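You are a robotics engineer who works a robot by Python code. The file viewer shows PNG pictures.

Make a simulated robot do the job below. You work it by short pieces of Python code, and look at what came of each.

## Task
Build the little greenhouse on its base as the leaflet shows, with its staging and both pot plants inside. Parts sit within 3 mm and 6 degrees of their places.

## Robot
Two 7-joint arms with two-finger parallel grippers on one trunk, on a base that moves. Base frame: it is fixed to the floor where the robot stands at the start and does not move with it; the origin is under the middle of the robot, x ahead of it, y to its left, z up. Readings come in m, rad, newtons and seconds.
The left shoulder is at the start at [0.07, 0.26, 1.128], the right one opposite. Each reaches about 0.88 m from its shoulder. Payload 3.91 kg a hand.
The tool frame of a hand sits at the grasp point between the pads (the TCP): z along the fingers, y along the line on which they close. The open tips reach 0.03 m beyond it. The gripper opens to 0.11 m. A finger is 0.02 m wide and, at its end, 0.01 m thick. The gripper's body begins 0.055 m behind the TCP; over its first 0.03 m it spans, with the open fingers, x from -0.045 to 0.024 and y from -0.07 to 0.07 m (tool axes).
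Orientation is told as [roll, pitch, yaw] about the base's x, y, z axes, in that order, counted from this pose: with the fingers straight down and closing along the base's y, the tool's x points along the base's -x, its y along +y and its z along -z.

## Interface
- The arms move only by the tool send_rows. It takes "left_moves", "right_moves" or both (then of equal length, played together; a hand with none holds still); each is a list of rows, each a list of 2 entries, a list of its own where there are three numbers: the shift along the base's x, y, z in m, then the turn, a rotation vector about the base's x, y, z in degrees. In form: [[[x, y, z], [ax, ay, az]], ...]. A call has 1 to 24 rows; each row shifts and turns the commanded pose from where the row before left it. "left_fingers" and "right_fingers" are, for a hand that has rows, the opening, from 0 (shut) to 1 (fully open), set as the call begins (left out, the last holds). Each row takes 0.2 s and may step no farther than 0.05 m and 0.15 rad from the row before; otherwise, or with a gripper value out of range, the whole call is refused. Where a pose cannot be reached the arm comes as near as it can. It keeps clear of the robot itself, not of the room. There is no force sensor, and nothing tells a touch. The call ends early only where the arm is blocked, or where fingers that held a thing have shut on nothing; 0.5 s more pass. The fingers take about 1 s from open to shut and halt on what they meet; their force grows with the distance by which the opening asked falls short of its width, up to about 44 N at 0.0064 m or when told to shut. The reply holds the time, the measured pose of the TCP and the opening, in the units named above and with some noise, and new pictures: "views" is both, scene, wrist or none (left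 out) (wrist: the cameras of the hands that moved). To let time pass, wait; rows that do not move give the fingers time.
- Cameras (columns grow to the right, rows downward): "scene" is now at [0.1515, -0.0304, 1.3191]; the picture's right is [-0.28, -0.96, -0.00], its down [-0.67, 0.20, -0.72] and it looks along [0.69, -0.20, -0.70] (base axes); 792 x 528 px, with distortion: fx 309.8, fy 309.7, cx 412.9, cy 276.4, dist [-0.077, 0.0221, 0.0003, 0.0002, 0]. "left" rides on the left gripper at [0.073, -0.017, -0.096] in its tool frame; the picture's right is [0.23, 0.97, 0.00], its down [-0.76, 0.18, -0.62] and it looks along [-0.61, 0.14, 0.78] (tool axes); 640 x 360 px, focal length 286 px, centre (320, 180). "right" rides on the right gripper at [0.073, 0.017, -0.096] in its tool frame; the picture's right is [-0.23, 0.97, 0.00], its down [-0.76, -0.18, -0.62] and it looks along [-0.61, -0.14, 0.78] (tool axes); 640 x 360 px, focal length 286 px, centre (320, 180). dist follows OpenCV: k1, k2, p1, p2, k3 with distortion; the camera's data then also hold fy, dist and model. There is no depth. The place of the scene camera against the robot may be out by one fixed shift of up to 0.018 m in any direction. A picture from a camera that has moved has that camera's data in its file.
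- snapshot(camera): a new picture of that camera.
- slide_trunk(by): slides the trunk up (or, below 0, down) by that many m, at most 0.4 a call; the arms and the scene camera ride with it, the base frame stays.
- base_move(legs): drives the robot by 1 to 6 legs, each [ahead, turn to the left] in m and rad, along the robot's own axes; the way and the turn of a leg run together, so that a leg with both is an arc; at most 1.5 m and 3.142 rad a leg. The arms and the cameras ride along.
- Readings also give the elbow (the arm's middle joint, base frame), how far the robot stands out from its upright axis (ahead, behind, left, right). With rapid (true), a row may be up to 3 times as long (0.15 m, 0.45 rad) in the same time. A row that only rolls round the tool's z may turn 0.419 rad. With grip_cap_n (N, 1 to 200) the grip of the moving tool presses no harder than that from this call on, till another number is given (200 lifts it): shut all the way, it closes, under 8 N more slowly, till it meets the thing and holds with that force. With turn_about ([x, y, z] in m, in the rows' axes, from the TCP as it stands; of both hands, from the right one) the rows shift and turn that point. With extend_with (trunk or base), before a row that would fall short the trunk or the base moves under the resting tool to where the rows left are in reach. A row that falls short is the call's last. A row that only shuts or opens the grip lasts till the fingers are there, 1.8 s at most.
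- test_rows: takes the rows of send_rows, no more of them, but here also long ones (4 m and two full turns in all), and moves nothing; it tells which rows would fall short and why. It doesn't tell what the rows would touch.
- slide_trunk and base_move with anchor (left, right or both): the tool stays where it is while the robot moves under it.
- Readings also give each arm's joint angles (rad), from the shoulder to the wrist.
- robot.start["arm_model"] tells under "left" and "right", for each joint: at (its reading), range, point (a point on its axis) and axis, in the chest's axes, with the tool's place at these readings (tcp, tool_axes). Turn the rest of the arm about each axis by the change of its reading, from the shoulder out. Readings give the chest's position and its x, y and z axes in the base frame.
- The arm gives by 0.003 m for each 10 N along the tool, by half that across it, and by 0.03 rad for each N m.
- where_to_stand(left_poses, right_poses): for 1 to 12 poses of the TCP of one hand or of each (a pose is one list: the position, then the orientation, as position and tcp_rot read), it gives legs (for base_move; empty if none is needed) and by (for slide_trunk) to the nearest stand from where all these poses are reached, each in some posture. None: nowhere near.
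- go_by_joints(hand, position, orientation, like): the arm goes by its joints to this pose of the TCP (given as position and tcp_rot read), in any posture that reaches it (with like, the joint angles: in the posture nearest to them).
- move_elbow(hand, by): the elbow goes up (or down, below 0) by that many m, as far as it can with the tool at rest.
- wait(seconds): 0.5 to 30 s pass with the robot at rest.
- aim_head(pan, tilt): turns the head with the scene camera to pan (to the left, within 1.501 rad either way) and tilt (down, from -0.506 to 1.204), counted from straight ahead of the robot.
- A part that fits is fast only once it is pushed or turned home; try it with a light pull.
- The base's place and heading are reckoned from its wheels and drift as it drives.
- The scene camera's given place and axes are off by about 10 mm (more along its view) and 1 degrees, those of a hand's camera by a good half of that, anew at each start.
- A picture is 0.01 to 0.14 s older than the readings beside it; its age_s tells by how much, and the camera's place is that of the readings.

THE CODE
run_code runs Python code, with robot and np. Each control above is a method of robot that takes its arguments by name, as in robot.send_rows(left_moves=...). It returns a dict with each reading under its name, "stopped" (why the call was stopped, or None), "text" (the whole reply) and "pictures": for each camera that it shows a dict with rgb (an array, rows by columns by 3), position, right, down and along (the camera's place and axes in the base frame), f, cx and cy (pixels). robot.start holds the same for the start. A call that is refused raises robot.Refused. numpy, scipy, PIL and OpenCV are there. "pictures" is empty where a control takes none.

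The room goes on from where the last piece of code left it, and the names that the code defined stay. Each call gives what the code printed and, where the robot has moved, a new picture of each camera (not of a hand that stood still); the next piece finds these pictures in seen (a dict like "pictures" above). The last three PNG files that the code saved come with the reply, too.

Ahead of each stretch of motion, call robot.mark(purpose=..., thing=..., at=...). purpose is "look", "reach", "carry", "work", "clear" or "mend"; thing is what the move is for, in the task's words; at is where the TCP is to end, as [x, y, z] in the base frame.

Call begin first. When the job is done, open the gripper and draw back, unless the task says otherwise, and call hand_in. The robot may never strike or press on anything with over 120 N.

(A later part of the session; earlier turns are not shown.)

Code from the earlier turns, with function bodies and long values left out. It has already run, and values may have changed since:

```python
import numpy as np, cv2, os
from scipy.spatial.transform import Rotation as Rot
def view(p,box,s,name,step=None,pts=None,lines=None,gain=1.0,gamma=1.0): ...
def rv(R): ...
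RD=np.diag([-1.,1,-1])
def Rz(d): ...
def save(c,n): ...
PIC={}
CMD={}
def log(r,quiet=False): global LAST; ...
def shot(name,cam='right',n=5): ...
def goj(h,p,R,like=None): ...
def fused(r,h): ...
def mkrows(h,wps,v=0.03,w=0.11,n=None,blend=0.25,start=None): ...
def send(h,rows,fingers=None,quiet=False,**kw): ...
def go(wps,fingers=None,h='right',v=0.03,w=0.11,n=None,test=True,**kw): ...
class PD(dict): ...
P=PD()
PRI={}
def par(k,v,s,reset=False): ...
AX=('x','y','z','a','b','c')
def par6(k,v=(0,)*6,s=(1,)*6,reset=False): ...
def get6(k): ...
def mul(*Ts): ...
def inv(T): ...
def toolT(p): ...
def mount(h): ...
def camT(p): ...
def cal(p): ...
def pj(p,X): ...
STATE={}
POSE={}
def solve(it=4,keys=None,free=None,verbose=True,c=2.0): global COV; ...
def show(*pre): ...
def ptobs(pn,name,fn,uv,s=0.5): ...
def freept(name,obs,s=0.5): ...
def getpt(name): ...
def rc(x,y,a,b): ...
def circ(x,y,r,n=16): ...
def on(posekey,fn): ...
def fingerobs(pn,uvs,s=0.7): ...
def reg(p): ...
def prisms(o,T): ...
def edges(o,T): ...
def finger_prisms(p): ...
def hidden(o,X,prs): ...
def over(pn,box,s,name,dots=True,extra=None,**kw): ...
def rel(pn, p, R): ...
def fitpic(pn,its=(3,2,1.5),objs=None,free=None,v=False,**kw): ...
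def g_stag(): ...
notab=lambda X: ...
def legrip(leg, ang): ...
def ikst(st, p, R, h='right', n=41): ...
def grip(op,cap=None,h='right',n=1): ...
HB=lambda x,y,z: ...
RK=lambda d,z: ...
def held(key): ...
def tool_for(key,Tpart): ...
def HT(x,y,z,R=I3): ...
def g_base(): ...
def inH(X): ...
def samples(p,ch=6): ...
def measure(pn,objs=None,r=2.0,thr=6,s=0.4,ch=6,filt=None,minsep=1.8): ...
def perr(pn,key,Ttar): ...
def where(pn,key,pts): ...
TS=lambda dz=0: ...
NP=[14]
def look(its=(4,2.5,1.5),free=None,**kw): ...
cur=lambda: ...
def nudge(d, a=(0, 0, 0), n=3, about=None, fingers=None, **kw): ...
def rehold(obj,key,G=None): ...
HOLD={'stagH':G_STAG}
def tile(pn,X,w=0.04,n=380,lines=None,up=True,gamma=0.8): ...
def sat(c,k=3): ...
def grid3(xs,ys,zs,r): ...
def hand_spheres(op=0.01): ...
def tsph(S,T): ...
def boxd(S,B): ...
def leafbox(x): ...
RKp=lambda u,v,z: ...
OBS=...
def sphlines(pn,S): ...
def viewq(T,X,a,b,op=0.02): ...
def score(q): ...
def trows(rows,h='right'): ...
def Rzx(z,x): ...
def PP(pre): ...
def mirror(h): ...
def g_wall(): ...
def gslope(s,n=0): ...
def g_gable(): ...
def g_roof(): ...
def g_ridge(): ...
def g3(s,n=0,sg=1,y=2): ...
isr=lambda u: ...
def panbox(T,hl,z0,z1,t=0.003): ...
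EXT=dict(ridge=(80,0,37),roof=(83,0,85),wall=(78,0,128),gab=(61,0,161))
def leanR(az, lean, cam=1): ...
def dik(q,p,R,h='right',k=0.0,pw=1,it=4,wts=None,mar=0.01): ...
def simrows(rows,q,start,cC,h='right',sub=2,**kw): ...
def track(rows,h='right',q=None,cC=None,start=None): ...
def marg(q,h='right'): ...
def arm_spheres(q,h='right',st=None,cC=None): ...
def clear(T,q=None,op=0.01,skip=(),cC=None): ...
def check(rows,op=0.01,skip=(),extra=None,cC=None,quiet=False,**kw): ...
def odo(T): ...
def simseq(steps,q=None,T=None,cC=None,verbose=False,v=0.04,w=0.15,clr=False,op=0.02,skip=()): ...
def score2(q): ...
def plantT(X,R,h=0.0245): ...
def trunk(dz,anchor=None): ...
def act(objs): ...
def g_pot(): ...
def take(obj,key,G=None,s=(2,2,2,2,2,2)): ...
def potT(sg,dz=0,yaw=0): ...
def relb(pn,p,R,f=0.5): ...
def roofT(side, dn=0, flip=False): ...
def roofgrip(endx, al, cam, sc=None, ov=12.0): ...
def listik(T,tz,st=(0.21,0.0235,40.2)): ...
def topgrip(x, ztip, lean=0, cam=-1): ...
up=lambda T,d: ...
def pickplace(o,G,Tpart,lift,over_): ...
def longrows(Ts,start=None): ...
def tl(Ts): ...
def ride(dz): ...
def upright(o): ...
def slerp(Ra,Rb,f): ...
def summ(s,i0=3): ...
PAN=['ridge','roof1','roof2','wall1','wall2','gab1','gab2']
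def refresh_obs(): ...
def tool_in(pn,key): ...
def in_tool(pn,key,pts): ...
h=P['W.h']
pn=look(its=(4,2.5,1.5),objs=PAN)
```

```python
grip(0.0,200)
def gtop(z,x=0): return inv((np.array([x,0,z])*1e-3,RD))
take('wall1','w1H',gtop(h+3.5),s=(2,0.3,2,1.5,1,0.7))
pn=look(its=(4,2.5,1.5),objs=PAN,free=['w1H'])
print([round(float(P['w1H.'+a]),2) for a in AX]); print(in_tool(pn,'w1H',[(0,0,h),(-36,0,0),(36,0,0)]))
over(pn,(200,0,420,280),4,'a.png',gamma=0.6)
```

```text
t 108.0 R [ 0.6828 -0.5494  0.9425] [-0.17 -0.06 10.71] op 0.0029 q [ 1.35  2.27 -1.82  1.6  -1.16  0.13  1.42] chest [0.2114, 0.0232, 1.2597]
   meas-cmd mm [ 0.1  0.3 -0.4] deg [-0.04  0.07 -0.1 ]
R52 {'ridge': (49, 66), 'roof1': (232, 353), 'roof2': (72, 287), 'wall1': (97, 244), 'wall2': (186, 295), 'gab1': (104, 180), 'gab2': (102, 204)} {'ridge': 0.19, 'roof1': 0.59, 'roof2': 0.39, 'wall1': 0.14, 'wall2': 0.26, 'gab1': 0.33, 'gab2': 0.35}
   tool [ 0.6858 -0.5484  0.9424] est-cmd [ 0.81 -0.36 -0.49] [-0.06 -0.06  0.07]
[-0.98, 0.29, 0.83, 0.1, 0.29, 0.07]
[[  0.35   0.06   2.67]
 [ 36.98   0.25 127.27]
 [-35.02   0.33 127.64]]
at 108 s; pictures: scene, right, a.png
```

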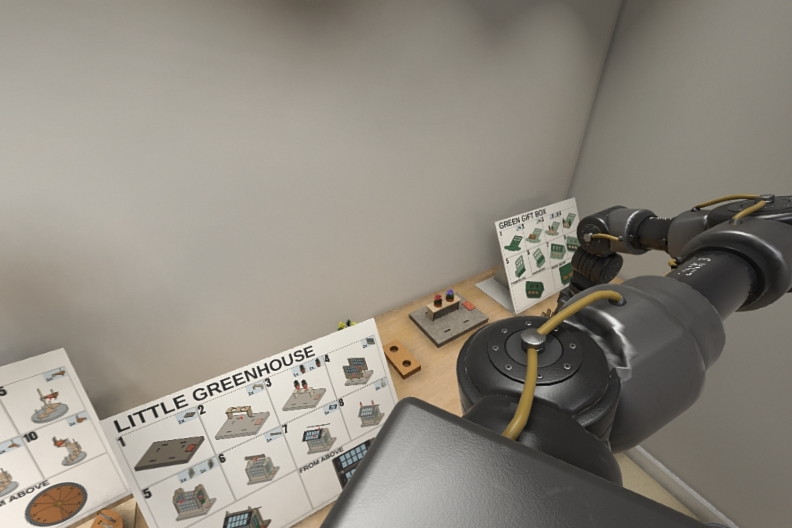

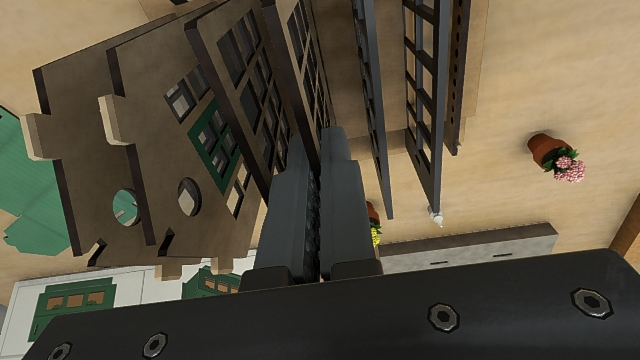

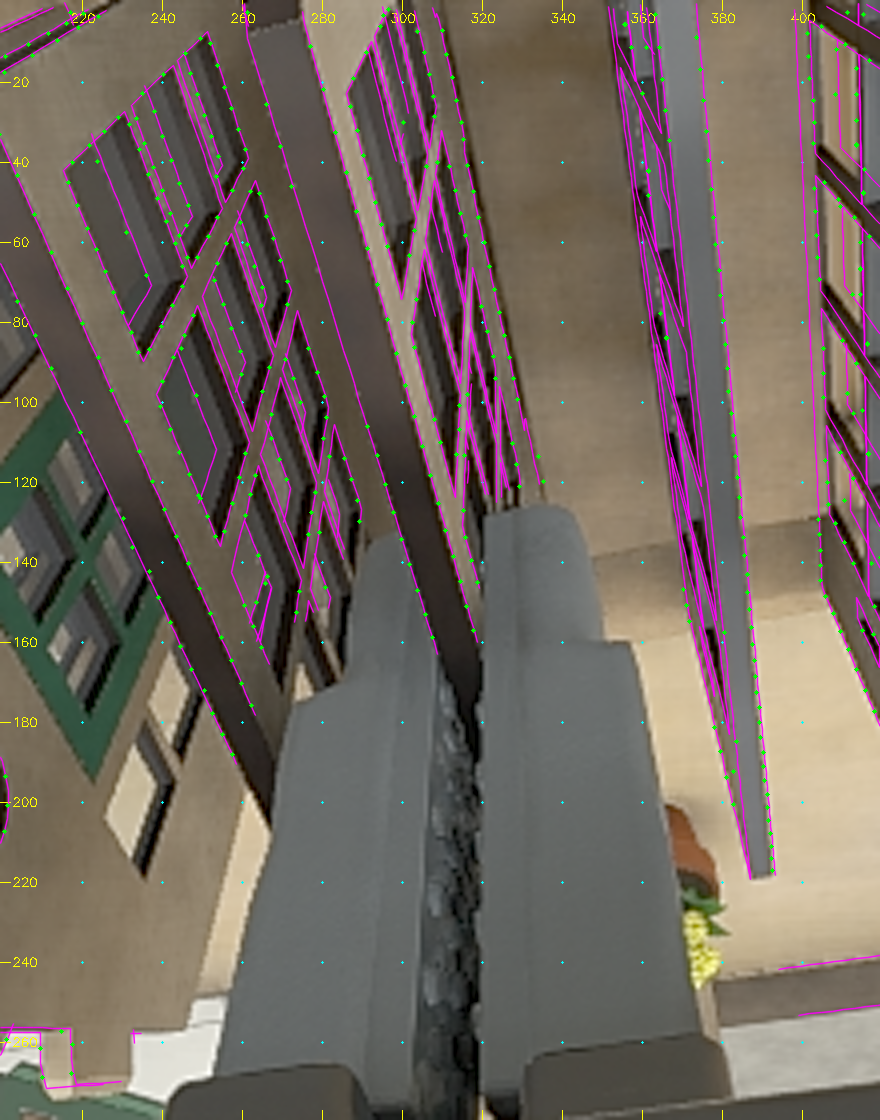

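```python
EXT.update({'wall':(78,0,125),'gab':(61,0,162)})
def refresh_obs():
    for o in PAN:
        if STATE[o] in HOLD: OBS.pop(o,None)
        else: OBS[o]=panbox(POSE[STATE[o]](None),*EXT[o.rstrip('12')])
refresh_obs()
def take_pan(o,key,pn0=None,s=(0.4,0.5,0.4,0.8,0.15,0.3)):
    # in-plane pose from the rack pose, plane = between the pads
    pn0=pn0 or cur(); t,R=mul(inv(toolT(PIC[pn0])),get6(o+'R')); y=np.array([0,np.sign(R[1,1]),0.]); x=R[:,0]-y*(R[:,0]@y); x/=np.linalg.norm(x)
    take(o,key,(t*[1,0,1],np.array([x,y,np.cross(x,y)]).T),s=s)
take_pan('wall1','w1H'); fitpic(pn,(2,1.5),objs=PAN,free=['w1H']); print(in_tool(pn,'w1H',[(0,0,h),(-36,0,0),(36,0,0)]))
def pan_spheres(key,hl,z0,z1):
    pts=[(x,0,z) for x in np.linspace(-hl+2,hl-2,25) for z in (z0+2,z1-2)]+[(x,0,z) for x in(-hl+2,hl-2) for z in np.linspace(z0+2,z1-2,20)]
    t,R=held(key)(); X=np.array(pts)*1e-3@R.T+t; return np.c_[X,np.full(len(X),0.0025)]
WFAR=HT(48,0,0,Rz(90)); WNEAR=HT(-48,0,0,Rz(90))
print({k:round(float(v),2) for k,v in P.items() if k[:2]=='B.'})
t0,R0_=toolT(PIC[pn]); Tt=tool_for('w1H',WFAR); ux=get6('base')[1][:,0]; uy=get6('base')[1][:,1]; uz=np.array([0,0,1.])
a1=rel(pn,t0+uz*0.035,R0_); a2=rel(pn,t0+uz*0.112+ux*0.02,R0_); a3=rel(pn,t0+uz*0.125+ux*0.11+uy*0.05,slerp(R0_,Tt[1],0.15)); a4=rel(pn,Tt[0]+uz*0.118-ux*0.04,slerp(R0_,Tt[1],0.95)); a5=rel(pn,Tt[0]+uz*0.108+ux*0.003,Tt[1]); a6=rel(pn,Tt[0]+uz*0.065+ux*0.002,Tt[1])
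def join(*rs):
    rows=list(rs[0])
    for r in rs[1:]:
        R=Rot.from_rotvec(np.radians(r[0][1]))*Rot.from_rotvec(np.radians(rows[-1][1])); rows=rows[:-1]+[[(np.array(rows[-1][0])+r[0][0]).tolist(),np.degrees(R.as_rotvec()).tolist()]]+list(r[1:])
    return rows
def legs(*L):
    e=CMD['right']; rs=[]
    for wps,v in L: r,e=mkrows('right',wps,v=v,w=0.13,start=e); rs.append(r)
    return join(*rs)
rows=legs(([a1],0.014),([a2,a3,a4,a5],0.035)); check(rows,0.004,extra=pan_spheres('w1H',78,-13,125)); print(trows(rows))
```

```text
R52 {'ridge': (49, 66), 'roof1': (233, 353), 'roof2': (70, 286), 'wall1': (98, 244), 'wall2': (188, 296), 'gab1': (105, 180), 'gab2': (103, 203)} {'ridge': 0.19, 'roof1': 0.61, 'roof2': 0.4, 'wall1': 0.16, 'wall2': 0.27, 'gab1': 0.34, 'gab2': 0.31}
   tool [ 0.6858 -0.5484  0.9424] est-cmd [ 0.81 -0.35 -0.48] [-0.07 -0.07  0.08]
[[  0.34   0.03   2.89]
 [ 36.65   0.22 127.59]
 [-35.35   0.34 127.76]]
{'B.hw': 75.05, 'B.yl': 90.17, 'B.yr': 104.76, 'B.t': 17.67, 'B.sx': 48.06, 'B.sy': 35.98, 'B.sl': 10.8, 'B.sw': 2.52, 'B.gx': 19.75, 'B.gy': 48.0, 'B.gl': 8.5, 'B.dx': 20.16, 'B.dy0': 75.24, 'B.dy1': 100.62, 'B.dt': 3.09}
rows 21 {'table': (7, 0), 'wall': (10, 20), 'roof1': (41, 8), 'roof2': (25, 4), 'wall2': (-1, 0), 'gab1': (33, 1), 'gab2': (46, 0), 'red': (19, 19), 'purple': (19, 19)} ok True marg 0.01 end q [-0.74  2.    0.04  0.89 -1.15  0.71  0.17]
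True
at 108 s; pictures: scene
```

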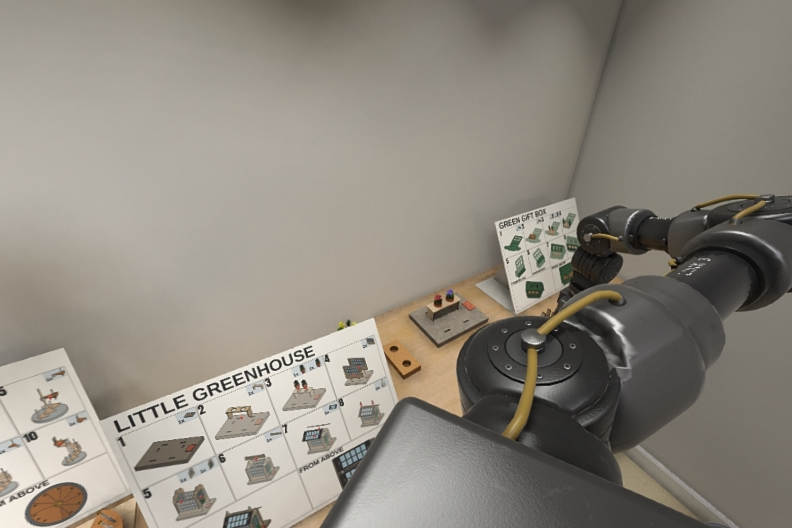

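```python
a5=rel(pn,Tt[0]+uz*0.108,Tt[1]); a6=rel(pn,Tt[0]+uz*0.068,Tt[1])
rows=legs(([a1],0.014),([a2,a3,a4,a5],0.035),([a6],0.014)); check(rows,0.004,extra=pan_spheres('w1H',78,-13,125)); assert trows(rows)
robot.mark(purpose='carry',thing='first side wall',at=rel(pn,*Tt)[0].tolist())
if len(rows)>24: rows=legs(([a1],0.014),([a2,a3,a4,a5],0.038),([a6],0.016)); print(len(rows))
send('right',rows)
NP[0]+=1; pn='R%d'%NP[0]; reg(shot(pn)); over(pn,(0,0,640,360),2.5,'a.png',gamma=0.7)
```

```text
rows 25 {'table': (7, 0), 'wall': (13, 24), 'stag': (15, 24), 'roof1': (41, 8), 'roof2': (25, 0), 'wall2': (-1, 0), 'gab1': (33, 1), 'gab2': (46, 0), 'red': (10, 22), 'purple': (10, 22)} ok True marg 0.01 end q [-0.81  1.95  0.09  0.93 -1.07  0.65  0.23]
23
t 113.1 R [ 0.9988 -0.3608  1.015 ] [  0.17   0.11 100.21] op 0.0029 q [-0.76  2.01 -0.13  1.   -0.87  0.74  0.39] chest [0.2117, 0.0233, 1.2586]
   meas-cmd mm [ 1.2 -0.4  0.4] deg [-0.22  0.18 -0.38]
at 113 s; pictures: scene, right, a.png
```

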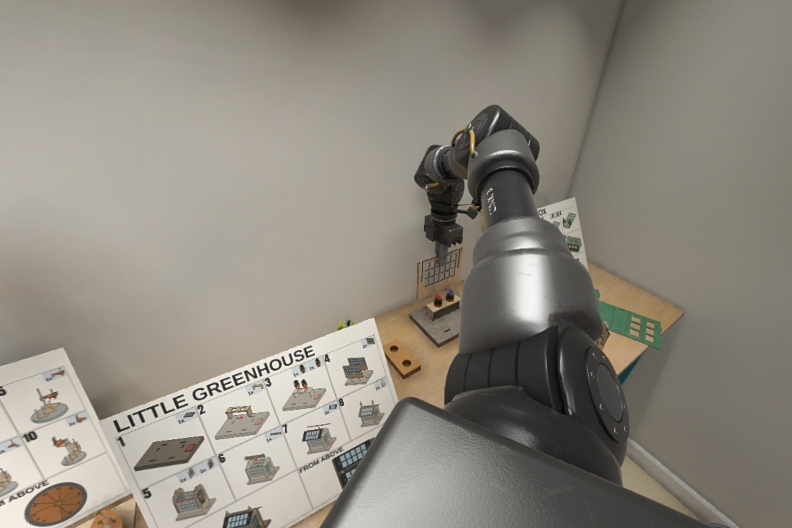

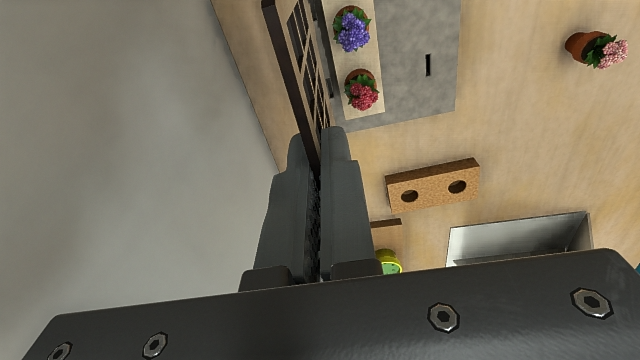

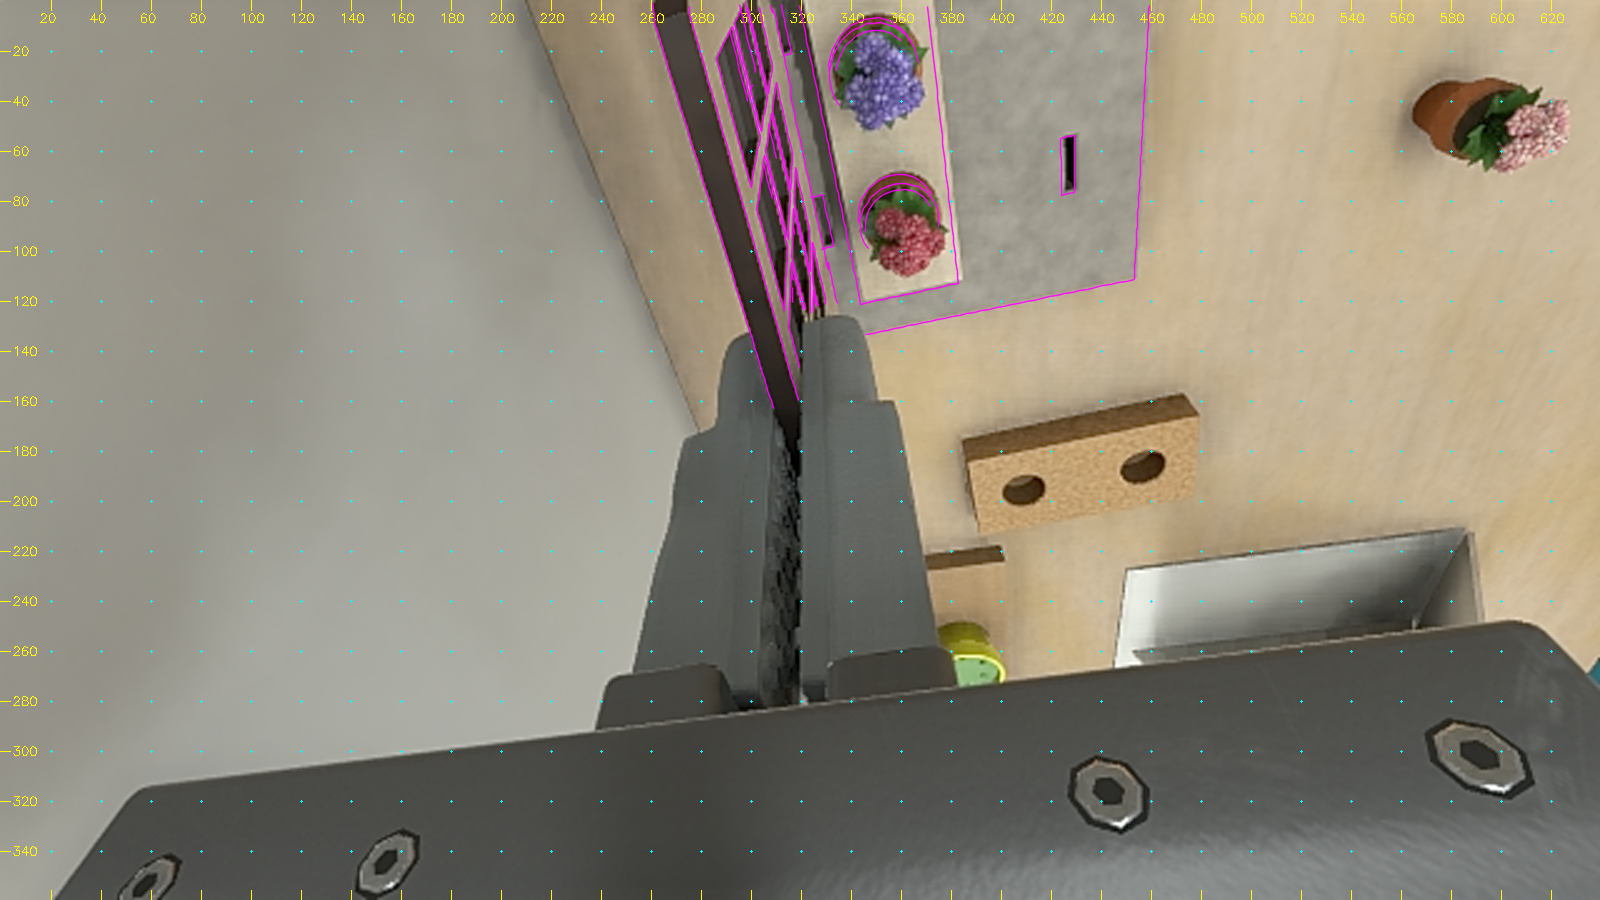

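```python
rehold('wall1','w1H2'); PIC[pn]['state']['wall1']='w1H2'
def repri(key,s):
    for a,x in zip(AX,s): PRI[key+'.'+a]=(PRI[key+'.'+a][0],x)
repri('w1H2',(0.3,0.5,0.3,0.5,0.1,0.3))
fitpic(pn,(4,2.5,1.5),free=['w1H2']); perr(pn,'w1H2',WFAR); print(in_tool(pn,'w1H2',[(0,0,h),(-36,0,0),(36,0,0)]))
a=over(pn,(280,0,370,140),8,None,gamma=0.6); b=view(PIC[pn],(280,0,370,140),8,None,gamma=0.6); save(np.hstack([a,b]),'a.png')
reg(shot('C53','scene',9)); a=over('C53',(400,230,470,350),9,None,gamma=0.8); b=view(PIC['C53'],(400,230,470,350),9,None,gamma=0.8); save(np.hstack([a,b]),'b.png')
```

```text
R53 {'base': (61, 67), 'stag': (69, 69), 'wall1': (100, 246), 'red': (22, 31), 'purple': (10, 27)} {'base': 0.29, 'stag': 0.22, 'wall1': 0.13, 'red': 0.6, 'purple': 0.48}
   tool [ 1.0015 -0.357   1.0139] est-cmd [1.57 1.05 0.18] [-0.23  0.18 -0.32]
  part err mm [ 0.48  0.62 68.77] deg [-0.26  0.23 -0.38]
[[  0.41   0.03   2.78]
 [ 36.71   0.04 127.48]
 [-35.29   0.19 127.66]]
at 113 s; pictures: a.png, b.png
```

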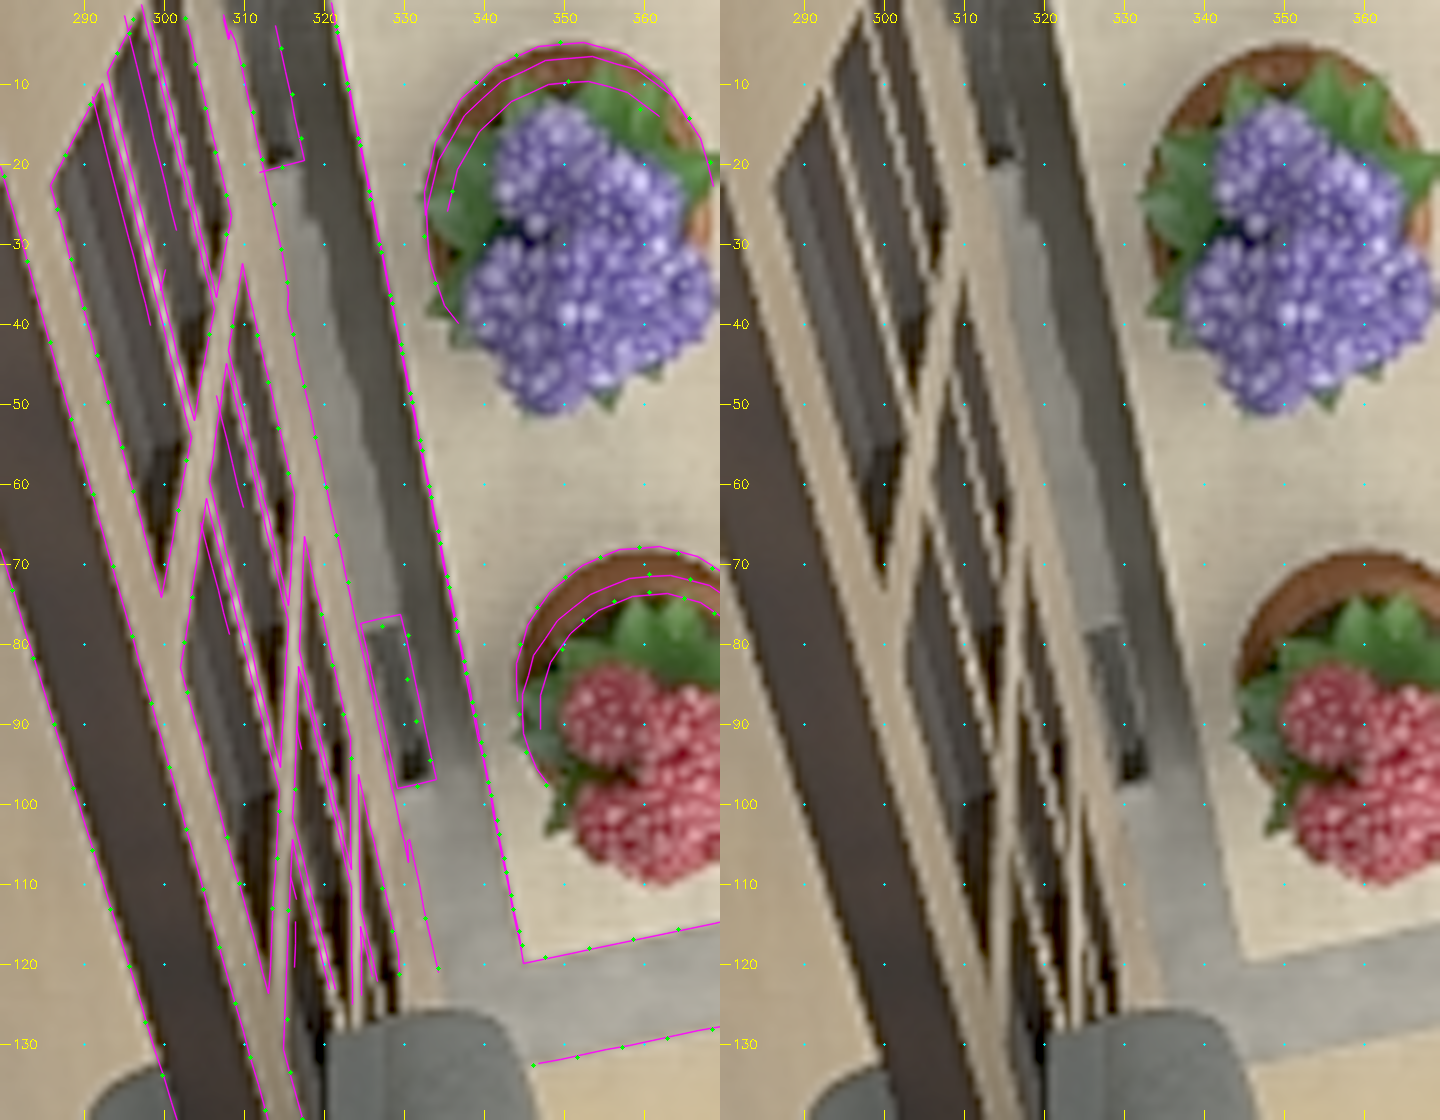

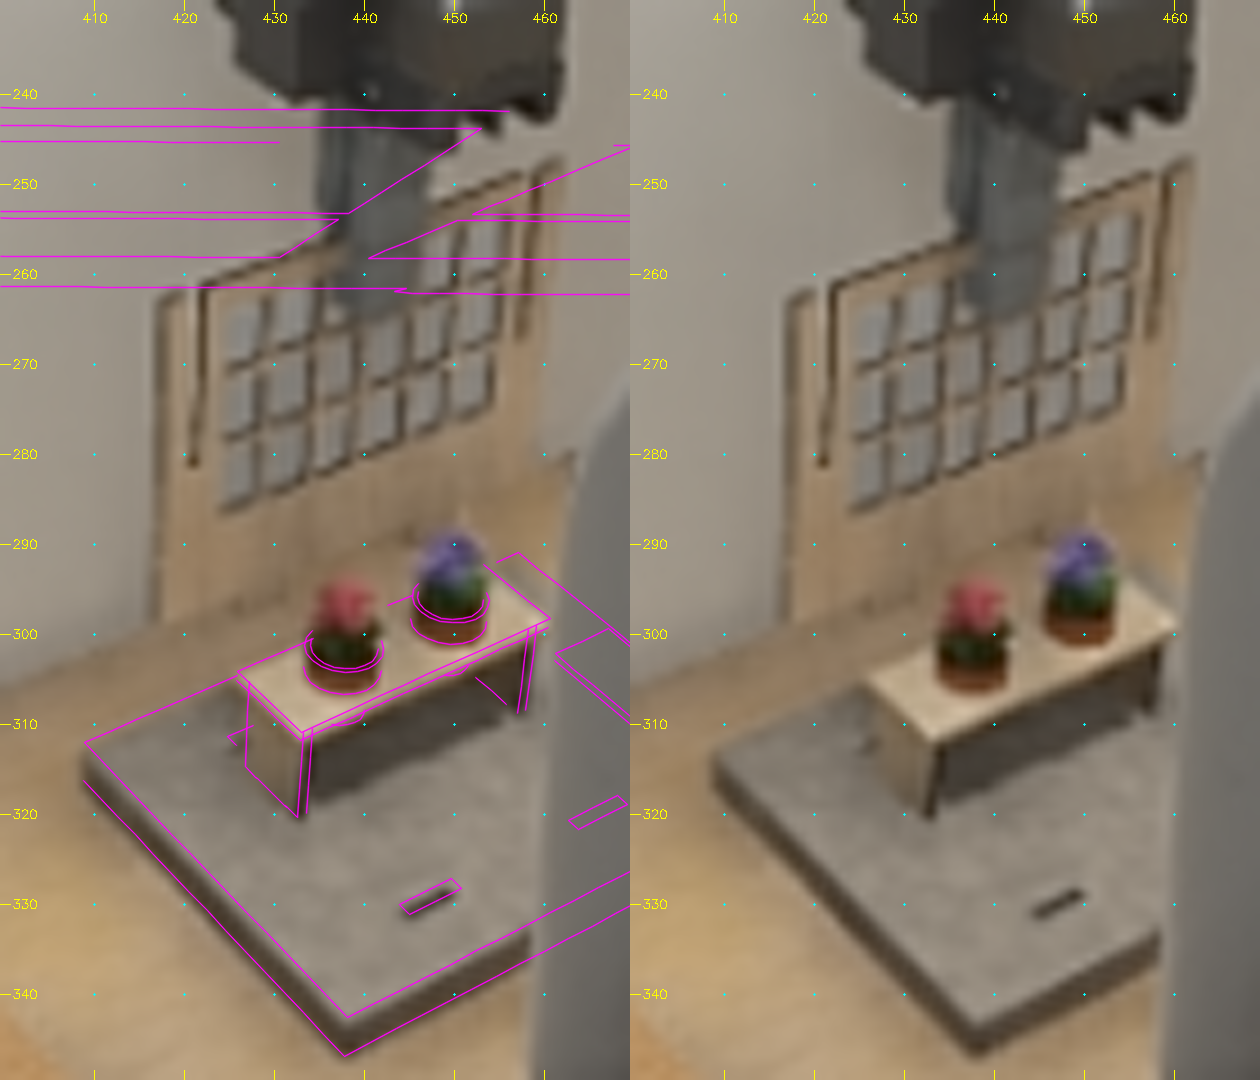

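```python
del PIC['C53']['state']['wall1']
def servo(key,T,dz,v=0.012,n=None,gain=1.0,off=(0,0,0)):
    # move so that the held part comes to T raised by dz (mm, house z)
    pn=cur(); Rb=get6('base')[1]; Tt=tool_for(key,(T[0]+Rb@(np.array(off,float)+[0,0,dz])*1e-3,T[1])); return go([rel(pn,*Tt)],v=v,n=n,test=False)
servo('w1H2',WFAR,17)
pn=look(); e,a=perr(pn,'w1H2',WFAR); print(where(pn,'w1H2',[(-36,0,-10),(36,0,-10)]))
a=over(pn,(280,0,370,140),8,None,gamma=0.6); b=view(PIC[pn],(280,0,370,140),8,None,gamma=0.6); save(np.hstack([a,b]),'a.png')
```

```text
t 114.6 R [ 0.9991 -0.3596  0.9621] [  0.11  -0.34 100.78] op 0.0029 q [-0.93  1.97 -0.04  0.99 -0.75  0.7   0.45] chest [0.2118, 0.0233, 1.2586]
   meas-cmd mm [ 1.8  1.9 -0.7] deg [-0.08  0.34 -0.26]
R54 {'base': (55, 68), 'stag': (45, 45), 'wall1': (98, 246), 'red': (26, 31), 'purple': (16, 27)} {'base': 0.18, 'stag': 0.46, 'wall1': 0.13, 'red': 0.53, 'purple': 0.17}
   tool [ 1.0004 -0.3571  0.9602] est-cmd [ 1.22  2.33 -1.7 ] [-0.08  0.32 -0.21]
  part err mm [-0.35  1.72 15.12] deg [0.18 0.11 0.1 ]
[[ 47.7  -34.25   5.  ]
 [ 47.57  37.75   5.23]]
at 115 s; pictures: scene, right, a.png
```

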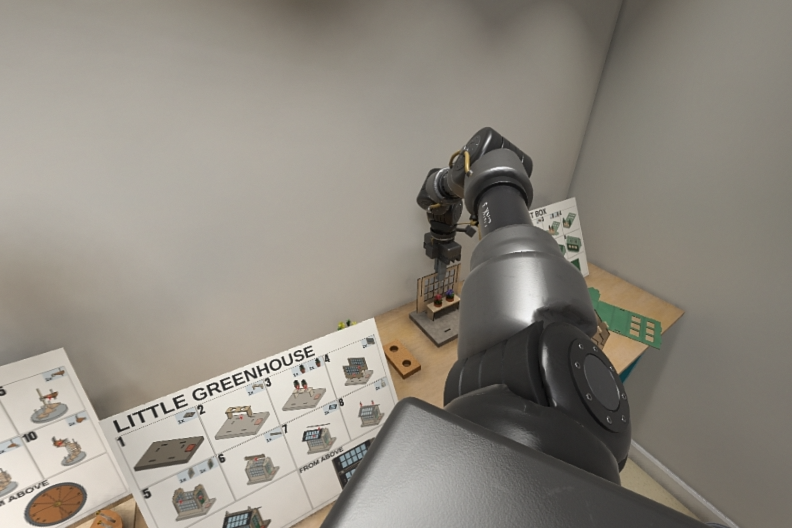

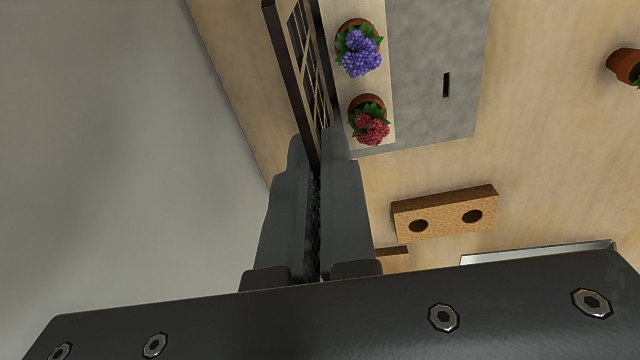

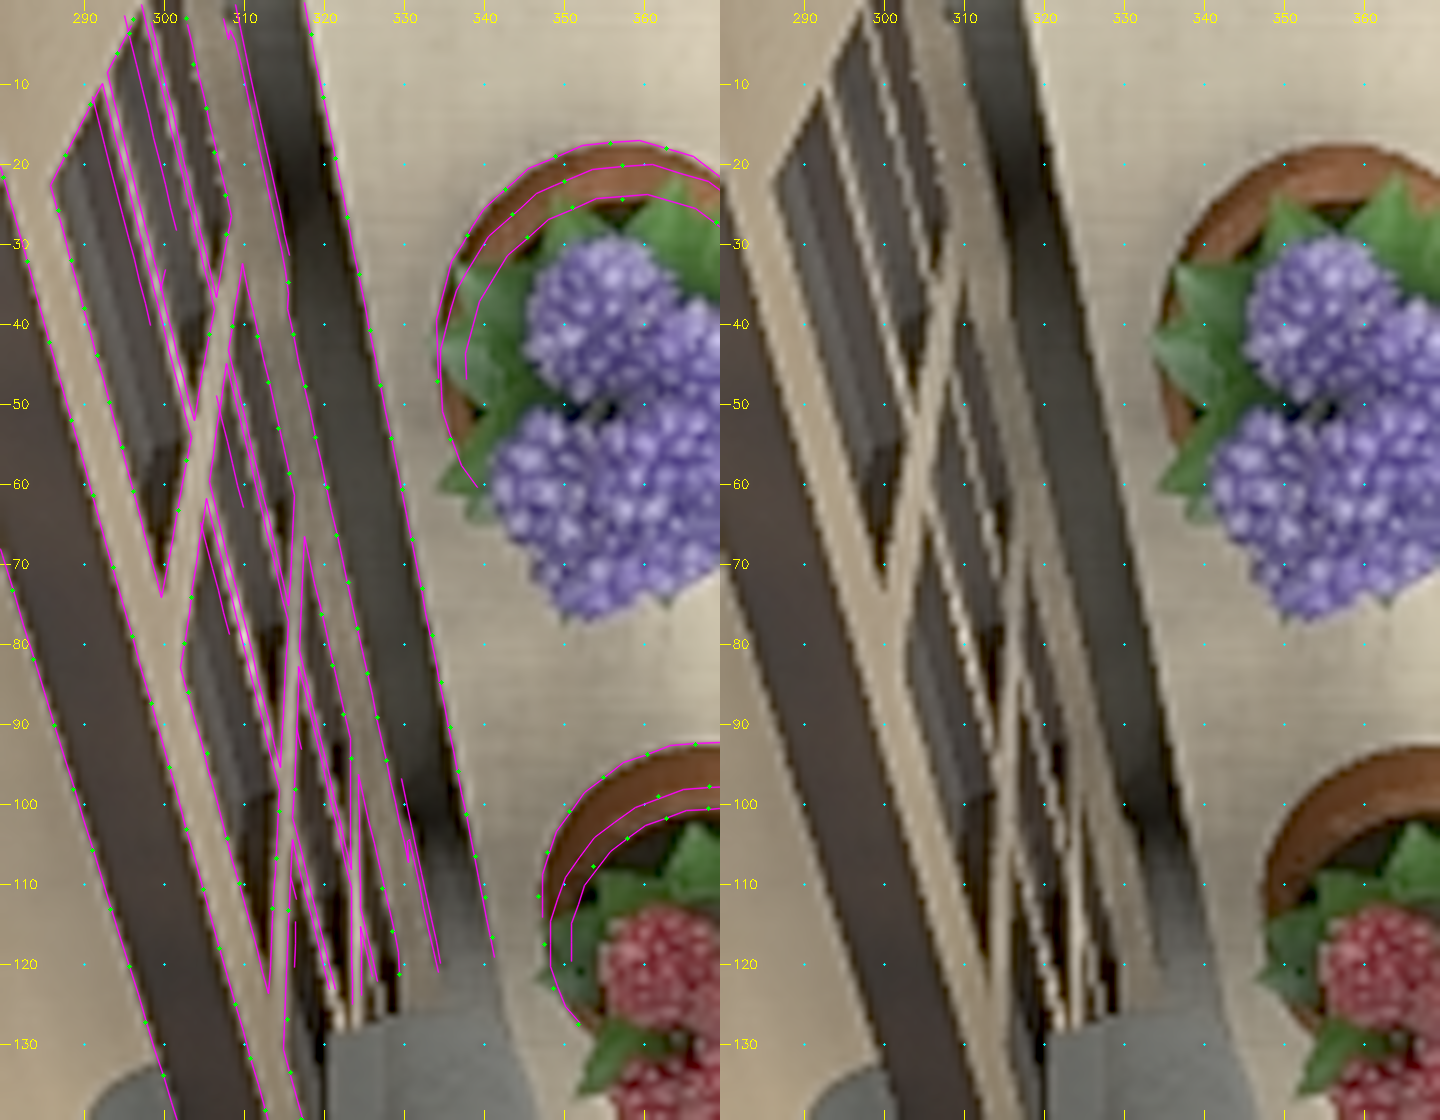

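```python
nudge((0.3,-1.5,0),n=2)
pn=look(); e,a=perr(pn,'w1H2',WFAR); print(where(pn,'w1H2',[(-36,0,-10),(36,0,-10)]))
```

```text
t 115.2 R [ 0.9992 -0.3614  0.9635] [  0.    -0.34 100.78] op 0.0029 q [-0.93  1.97 -0.04  0.98 -0.75  0.71  0.44] chest [0.2118, 0.0233, 1.2586]
   meas-cmd mm [1.9 1.2 0.5] deg [-0.08  0.26 -0.25]
R55 {'base': (53, 69), 'stag': (45, 45), 'wall1': (102, 246), 'red': (28, 30), 'purple': (15, 27)} {'base': 0.21, 'stag': 0.57, 'wall1': 0.14, 'red': 0.49, 'purple': 0.21}
   tool [ 1.0013 -0.3592  0.9614] est-cmd [ 1.53  1.59 -0.51] [-0.12  0.23 -0.21]
  part err mm [ 0.31 -0.7  16.31] deg [0.12 0.02 0.11]
[[ 48.38 -36.68   6.24]
 [ 48.24  35.32   6.38]]
at 115 s; pictures: scene
```

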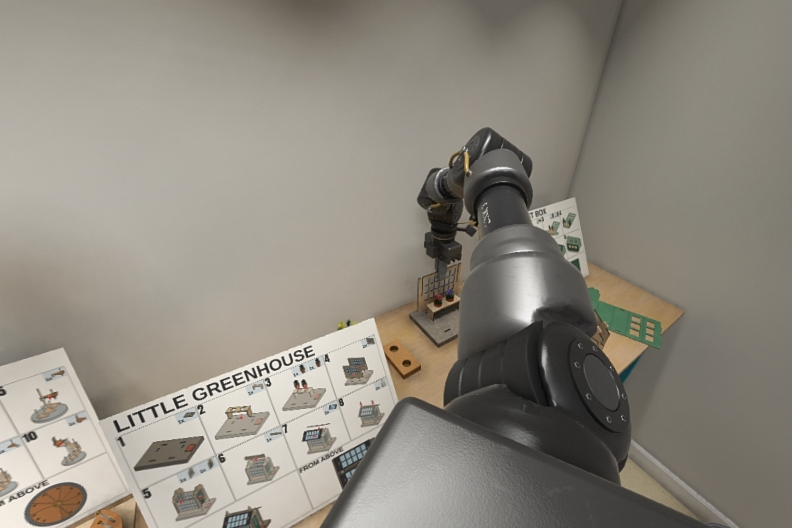

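```python
ride(-0.0125)
HN=[0]
def relook(obj,s=(0.5,0.5,1.0,0.7,0.5,0.3),**kw):
    HN[0]+=1; key='%sH%d'%(obj,HN[0]+10); rehold(obj,key); repri(key,s); pn=look(free=[key+'.'],**kw)
    print('  slip',[round(float(P[key+'.'+a]-PRI[key+'.'+a][0]),2) for a in AX]); return pn,key
pn,key=relook('wall1'); e,a=perr(pn,key,WFAR); print(where(pn,key,[(-36,0,-10),(36,0,-10)]))
a=over(pn,(280,0,370,140),8,None,gamma=0.6); b=view(PIC[pn],(280,0,370,140),8,None,gamma=0.6); save(np.hstack([a,b]),'a.png')
```

```text
t 116.1 R [ 0.9989 -0.3614  0.9501] [ -0.06  -0.57 100.78] op 0.0029 q [-0.94  1.96 -0.03  0.98 -0.75  0.71  0.44] chest [0.2122, 0.0234, 1.2467]
R56 {'base': (59, 68), 'stag': (45, 45), 'wall1': (99, 245), 'red': (28, 31), 'purple': (16, 27)} {'base': 0.2, 'stag': 0.53, 'wall1': 0.08, 'red': 0.43, 'purple': 0.19}
   tool [ 1.0011 -0.3587  0.9481] est-cmd [ 1.38  2.13 -1.27] [ 0.1   0.36 -0.12]
  slip [-0.03, -0.11, 0.46, -0.09, -0.04, 0.0]
  part err mm [0.17 0.38 3.5 ] deg [0.4  0.02 0.2 ]
[[ 48.29 -35.55  -6.75]
 [ 48.05  36.45  -6.24]]
at 116 s; pictures: scene, right, left, a.png
```

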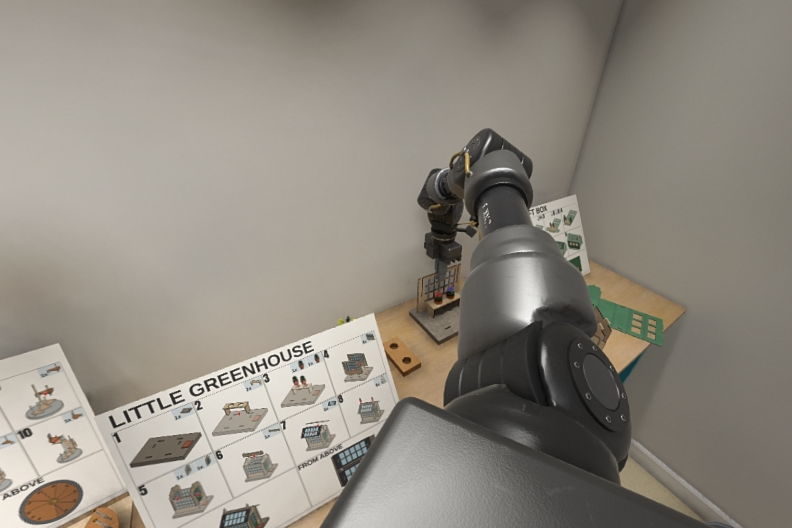

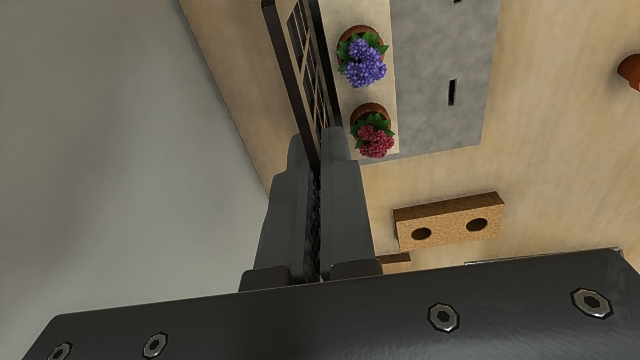

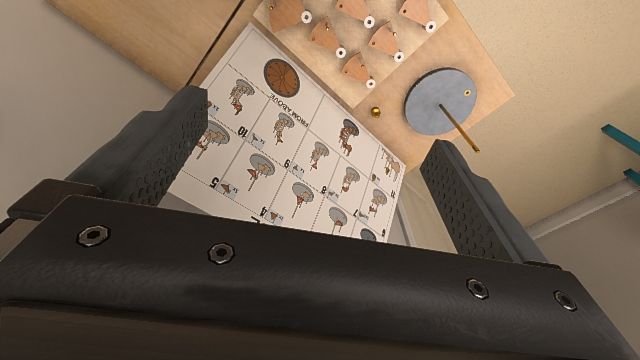

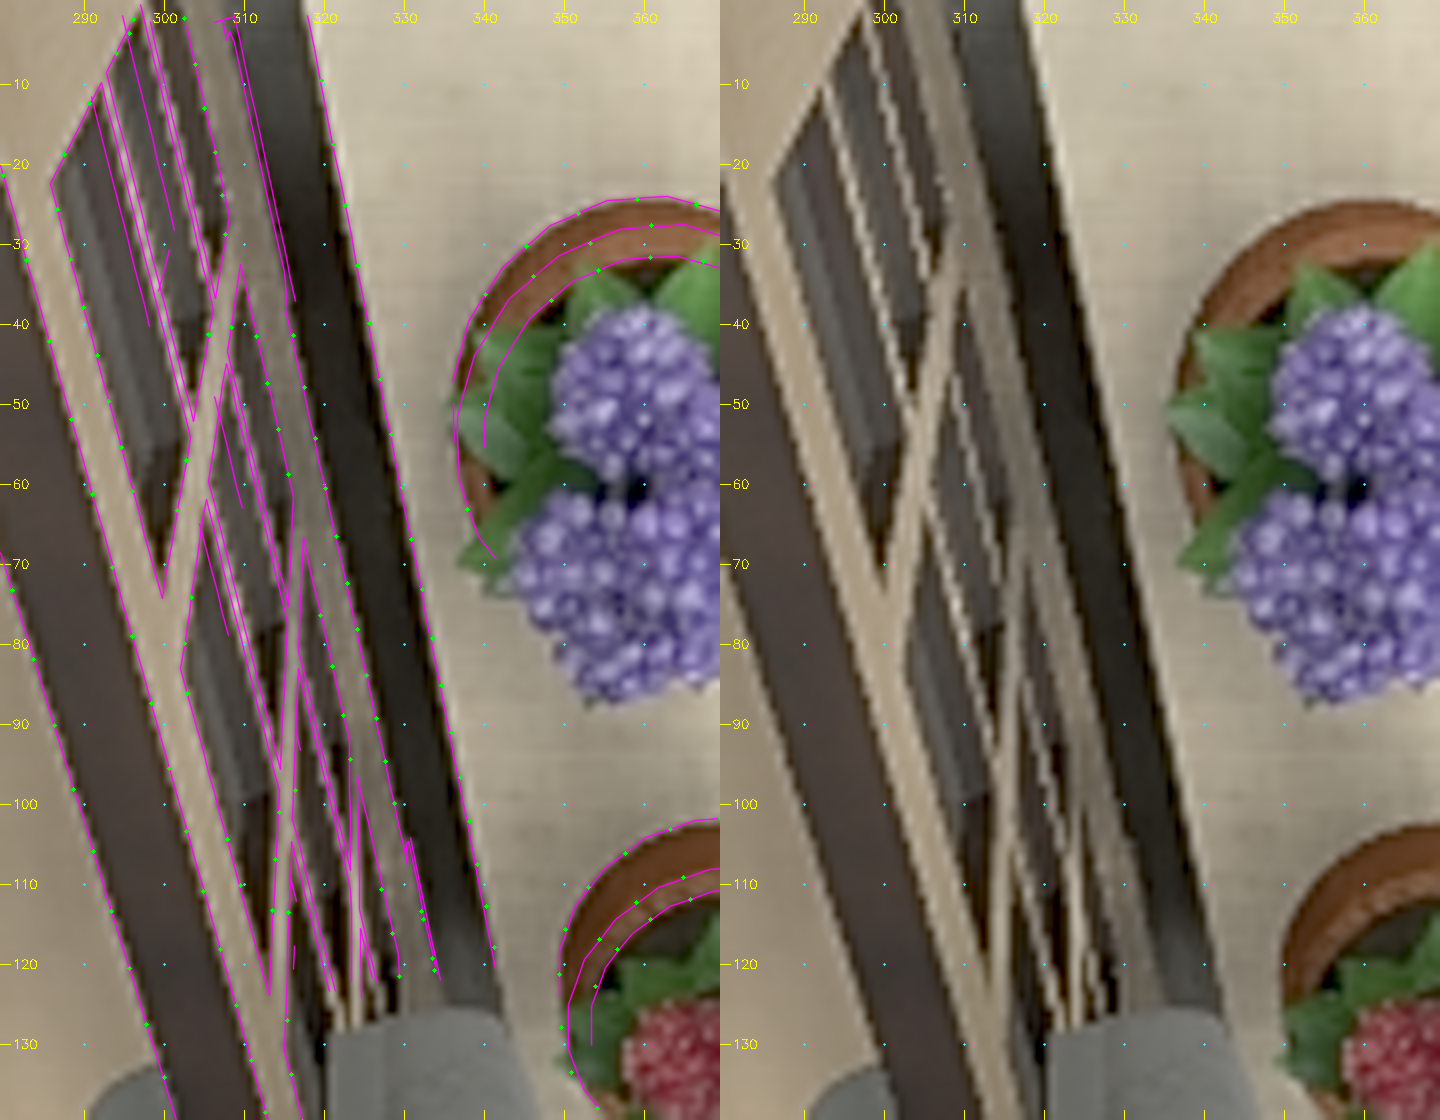

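```python
robot.mark(purpose='work',thing='first side wall',at=(CMD['right'][0]-[0,0,0.0035]).tolist())
nudge((0,0,-9),n=4)
pn,key=relook('wall1'); e,a=perr(pn,key,WFAR)
```

```text
t 117.3 R [ 0.9988 -0.3598  0.948 ] [ -0.11   0.   100.73] op 0.0029 q [-0.96  1.97 -0.02  0.98 -0.74  0.7   0.45] chest [0.2097, 0.0252, 1.2481]
   meas-cmd mm [1.4 3.4 6.9] deg [-0.35  0.01 -0.19]
R57 {'base': (59, 69), 'stag': (45, 45), 'wall1': (99, 244), 'red': (28, 30), 'purple': (16, 27)} {'base': 0.19, 'stag': 0.49, 'wall1': 0.1, 'red': 0.6, 'purple': 0.15}
   tool [ 1.0004 -0.3576  0.9453] est-cmd [0.72 3.15 4.9 ] [-0.33  0.04 -0.12]
  slip [0.03, 0.08, 0.11, 0.03, -0.02, -0.02]
  part err mm [0.16 0.46 0.79] deg [-0.07 -0.18  0.18]
at 117 s; pictures: scene
```

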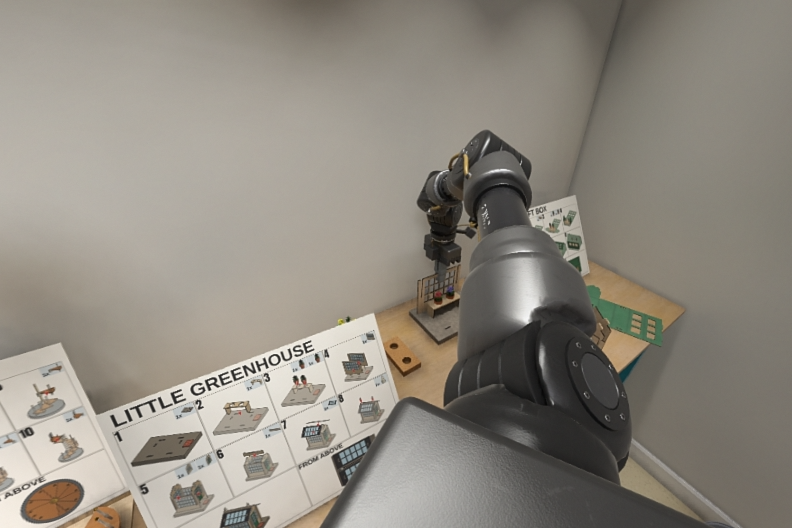

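```python
nudge((0,0,7.5),n=3)
pn,key=relook('wall1'); e,a=perr(pn,key,WFAR)
```

```text
t 118.2 R [ 0.9983 -0.3621  0.9498] [ -0.29  -0.4  100.78] op 0.0029 q [-0.93  1.96 -0.03  0.98 -0.75  0.7   0.44] chest [0.2114, 0.0246, 1.2472]
   meas-cmd mm [0.6 1.4 0.9] deg [ 0.16  0.03 -0.21]
R58 {'base': (58, 68), 'stag': (46, 46), 'wall1': (99, 247), 'red': (27, 30), 'purple': (15, 27)} {'base': 0.26, 'stag': 0.56, 'wall1': 0.09, 'red': 0.43, 'purple': 0.37}
   tool [ 1.0005 -0.359   0.9484] est-cmd [0.77 1.82 0.46] [ 0.14  0.12 -0.08]
  slip [-0.02, -0.15, -0.07, -0.07, 0.01, -0.0]
  part err mm [0.14 0.18 3.78] deg [ 0.41 -0.26  0.23]
at 118 s; pictures: scene
```

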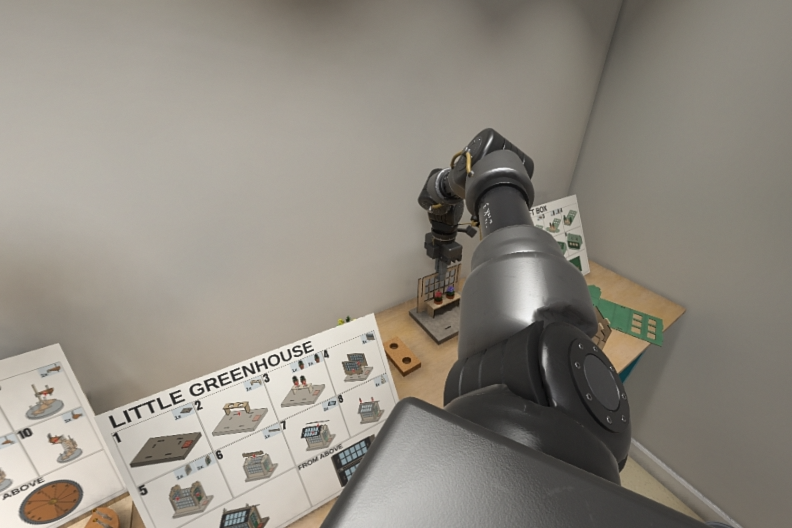

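```python
for k in ['R%d'%i for i in list(range(13,23))+list(range(53,59))]:
    p=PIC[k]; t,R=toolT(p); ts,Rs=odo((t,R)); o='stag' if int(k[1:])<30 else 'wall1'; Tp=POSE[p['state'][o]](p)
    print(k,'cmd',(p['cmd'][0]*1e3).round(1),'est-cmd',((ts-p['cmd'][0])*1e3).round(1),'read-cmd',((p['T0'][0]-p['cmd'][0])*1e3).round(1),'part',inH(Tp[0]).round(2),'t',p['rd'].get('time'),'chest',p['rd']['chest position'])
print(LAST['text'])
```

```text
R13 cmd [ 949.5 -418.1  898.1] est-cmd [ 2.7 -0.9 -0.5] read-cmd [ 1.6 -1.   0.1] part [21.41 -0.25 91.3 ] t None chest [0.2117, 0.0236, 1.1989]
R14 cmd [ 948.  -418.1  860.2] est-cmd [ 0.8  0.1 -1.2] read-cmd [-0.1  0.1 -1.1] part [18.32  1.38 52.61] t None chest [0.2118, 0.0235, 1.1992]
R15 cmd [ 949.8 -419.1  858.3] est-cmd [ 0.4 -0.7 -0.9] read-cmd [ 0.1 -1.3 -0.8] part [19.04 -0.43 51.02] t None chest [0.2119, 0.0236, 1.1992]
R16 cmd [ 950.4 -418.6  852.8] est-cmd [ 0.3 -0.1 -0.2] read-cmd [ 0.7 -0.2 -0.1] part [19.81  0.62 46.1 ] t None chest [0.2115, 0.0235, 1.1992]
R17 cmd [ 950.5 -419.   846.3] est-cmd [-0.1  0.4  2.1] read-cmd [0.2 0.1 2.5] part [19.68  0.69 42.08] t None chest [0.2106, 0.0245, 1.2005]
R18 cmd [ 950.6 -419.2  851.1] est-cmd [0.3 0.3 0.1] read-cmd [0.6 0.4 0.4] part [19.96  0.45 44.71] t None chest [0.2108, 0.0245, 1.2005]
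R19 cmd [ 950.6 -419.4  842.8] est-cmd [-0.1  0.1  5.4] read-cmd [0.6 1.  5.3] part [19.56  0.06 41.95] t None chest [0.2093, 0.0246, 1.1996]
R20 cmd [ 950.6 -419.4  849.8] est-cmd [ 0.3  0.4 -1.3] read-cmd [ 0.5  0.7 -1.4] part [20.05  0.21 42.04] t None chest [0.2101, 0.0223, 1.1997]
R21 cmd [ 950.6 -419.4  848.8] est-cmd [-0.6  0.1 -0.5] read-cmd [-0.8  0.   0.2] part [20.33  0.52 41.79] t None chest [0.2102, 0.0225, 1.1999]
R22 cmd [ 911.3 -426.9  874.8] est-cmd [-1.4 -0.1 -0. ] read-cmd [-1.7 -0.9  0. ] part [20.33  0.52 41.79] t None chest [0.2102, 0.0225, 1.1999]
R53 cmd [ 997.8 -360.4 1014.8] est-cmd [1.6 1.  0.2] read-cmd [ 0.5 -0.2  0. ] part [48.48  0.62 68.77] t None chest [0.2117, 0.0233, 1.2586]
R54 cmd [ 997.1 -361.8  963. ] est-cmd [ 1.2  2.3 -1.7] read-cmd [ 1.7  2.3 -0.9] part [47.65  1.72 15.12] t None chest [0.2118, 0.0233, 1.2586]
R55 cmd [ 997.6 -363.2  963. ] est-cmd [ 1.5  1.6 -0.5] read-cmd [ 1.1  1.1 -0. ] part [48.31 -0.7  16.31] t None chest [0.2118, 0.0233, 1.2586]
R56 cmd [ 997.6 -363.2  950.5] est-cmd [ 1.4  2.1 -1.3] read-cmd [ 1.4  1.3 -0.9] part [48.17  0.38  3.5 ] t None chest [0.2122, 0.0234, 1.2467]
R57 cmd [ 997.6 -363.2  941.5] est-cmd [0.7 3.2 4.9] read-cmd [0.6 3.  6.1] part [48.16  0.46  0.79] t None chest [0.2097, 0.0252, 1.2481]
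R58 cmd [ 997.6 -363.2  949. ] est-cmd [0.8 1.8 0.5] read-cmd [0.4 1.5 0.6] part [48.14  0.18  3.78] t None chest [0.2114, 0.0246, 1.2472]
Traceback (most recent call last):
  File "code111", line 4, in <module>
    print(LAST['text'])
          ~~~~^^^^^^^^
KeyError: 'text'
at 118 s; pictures: none, as the robot has not moved
```

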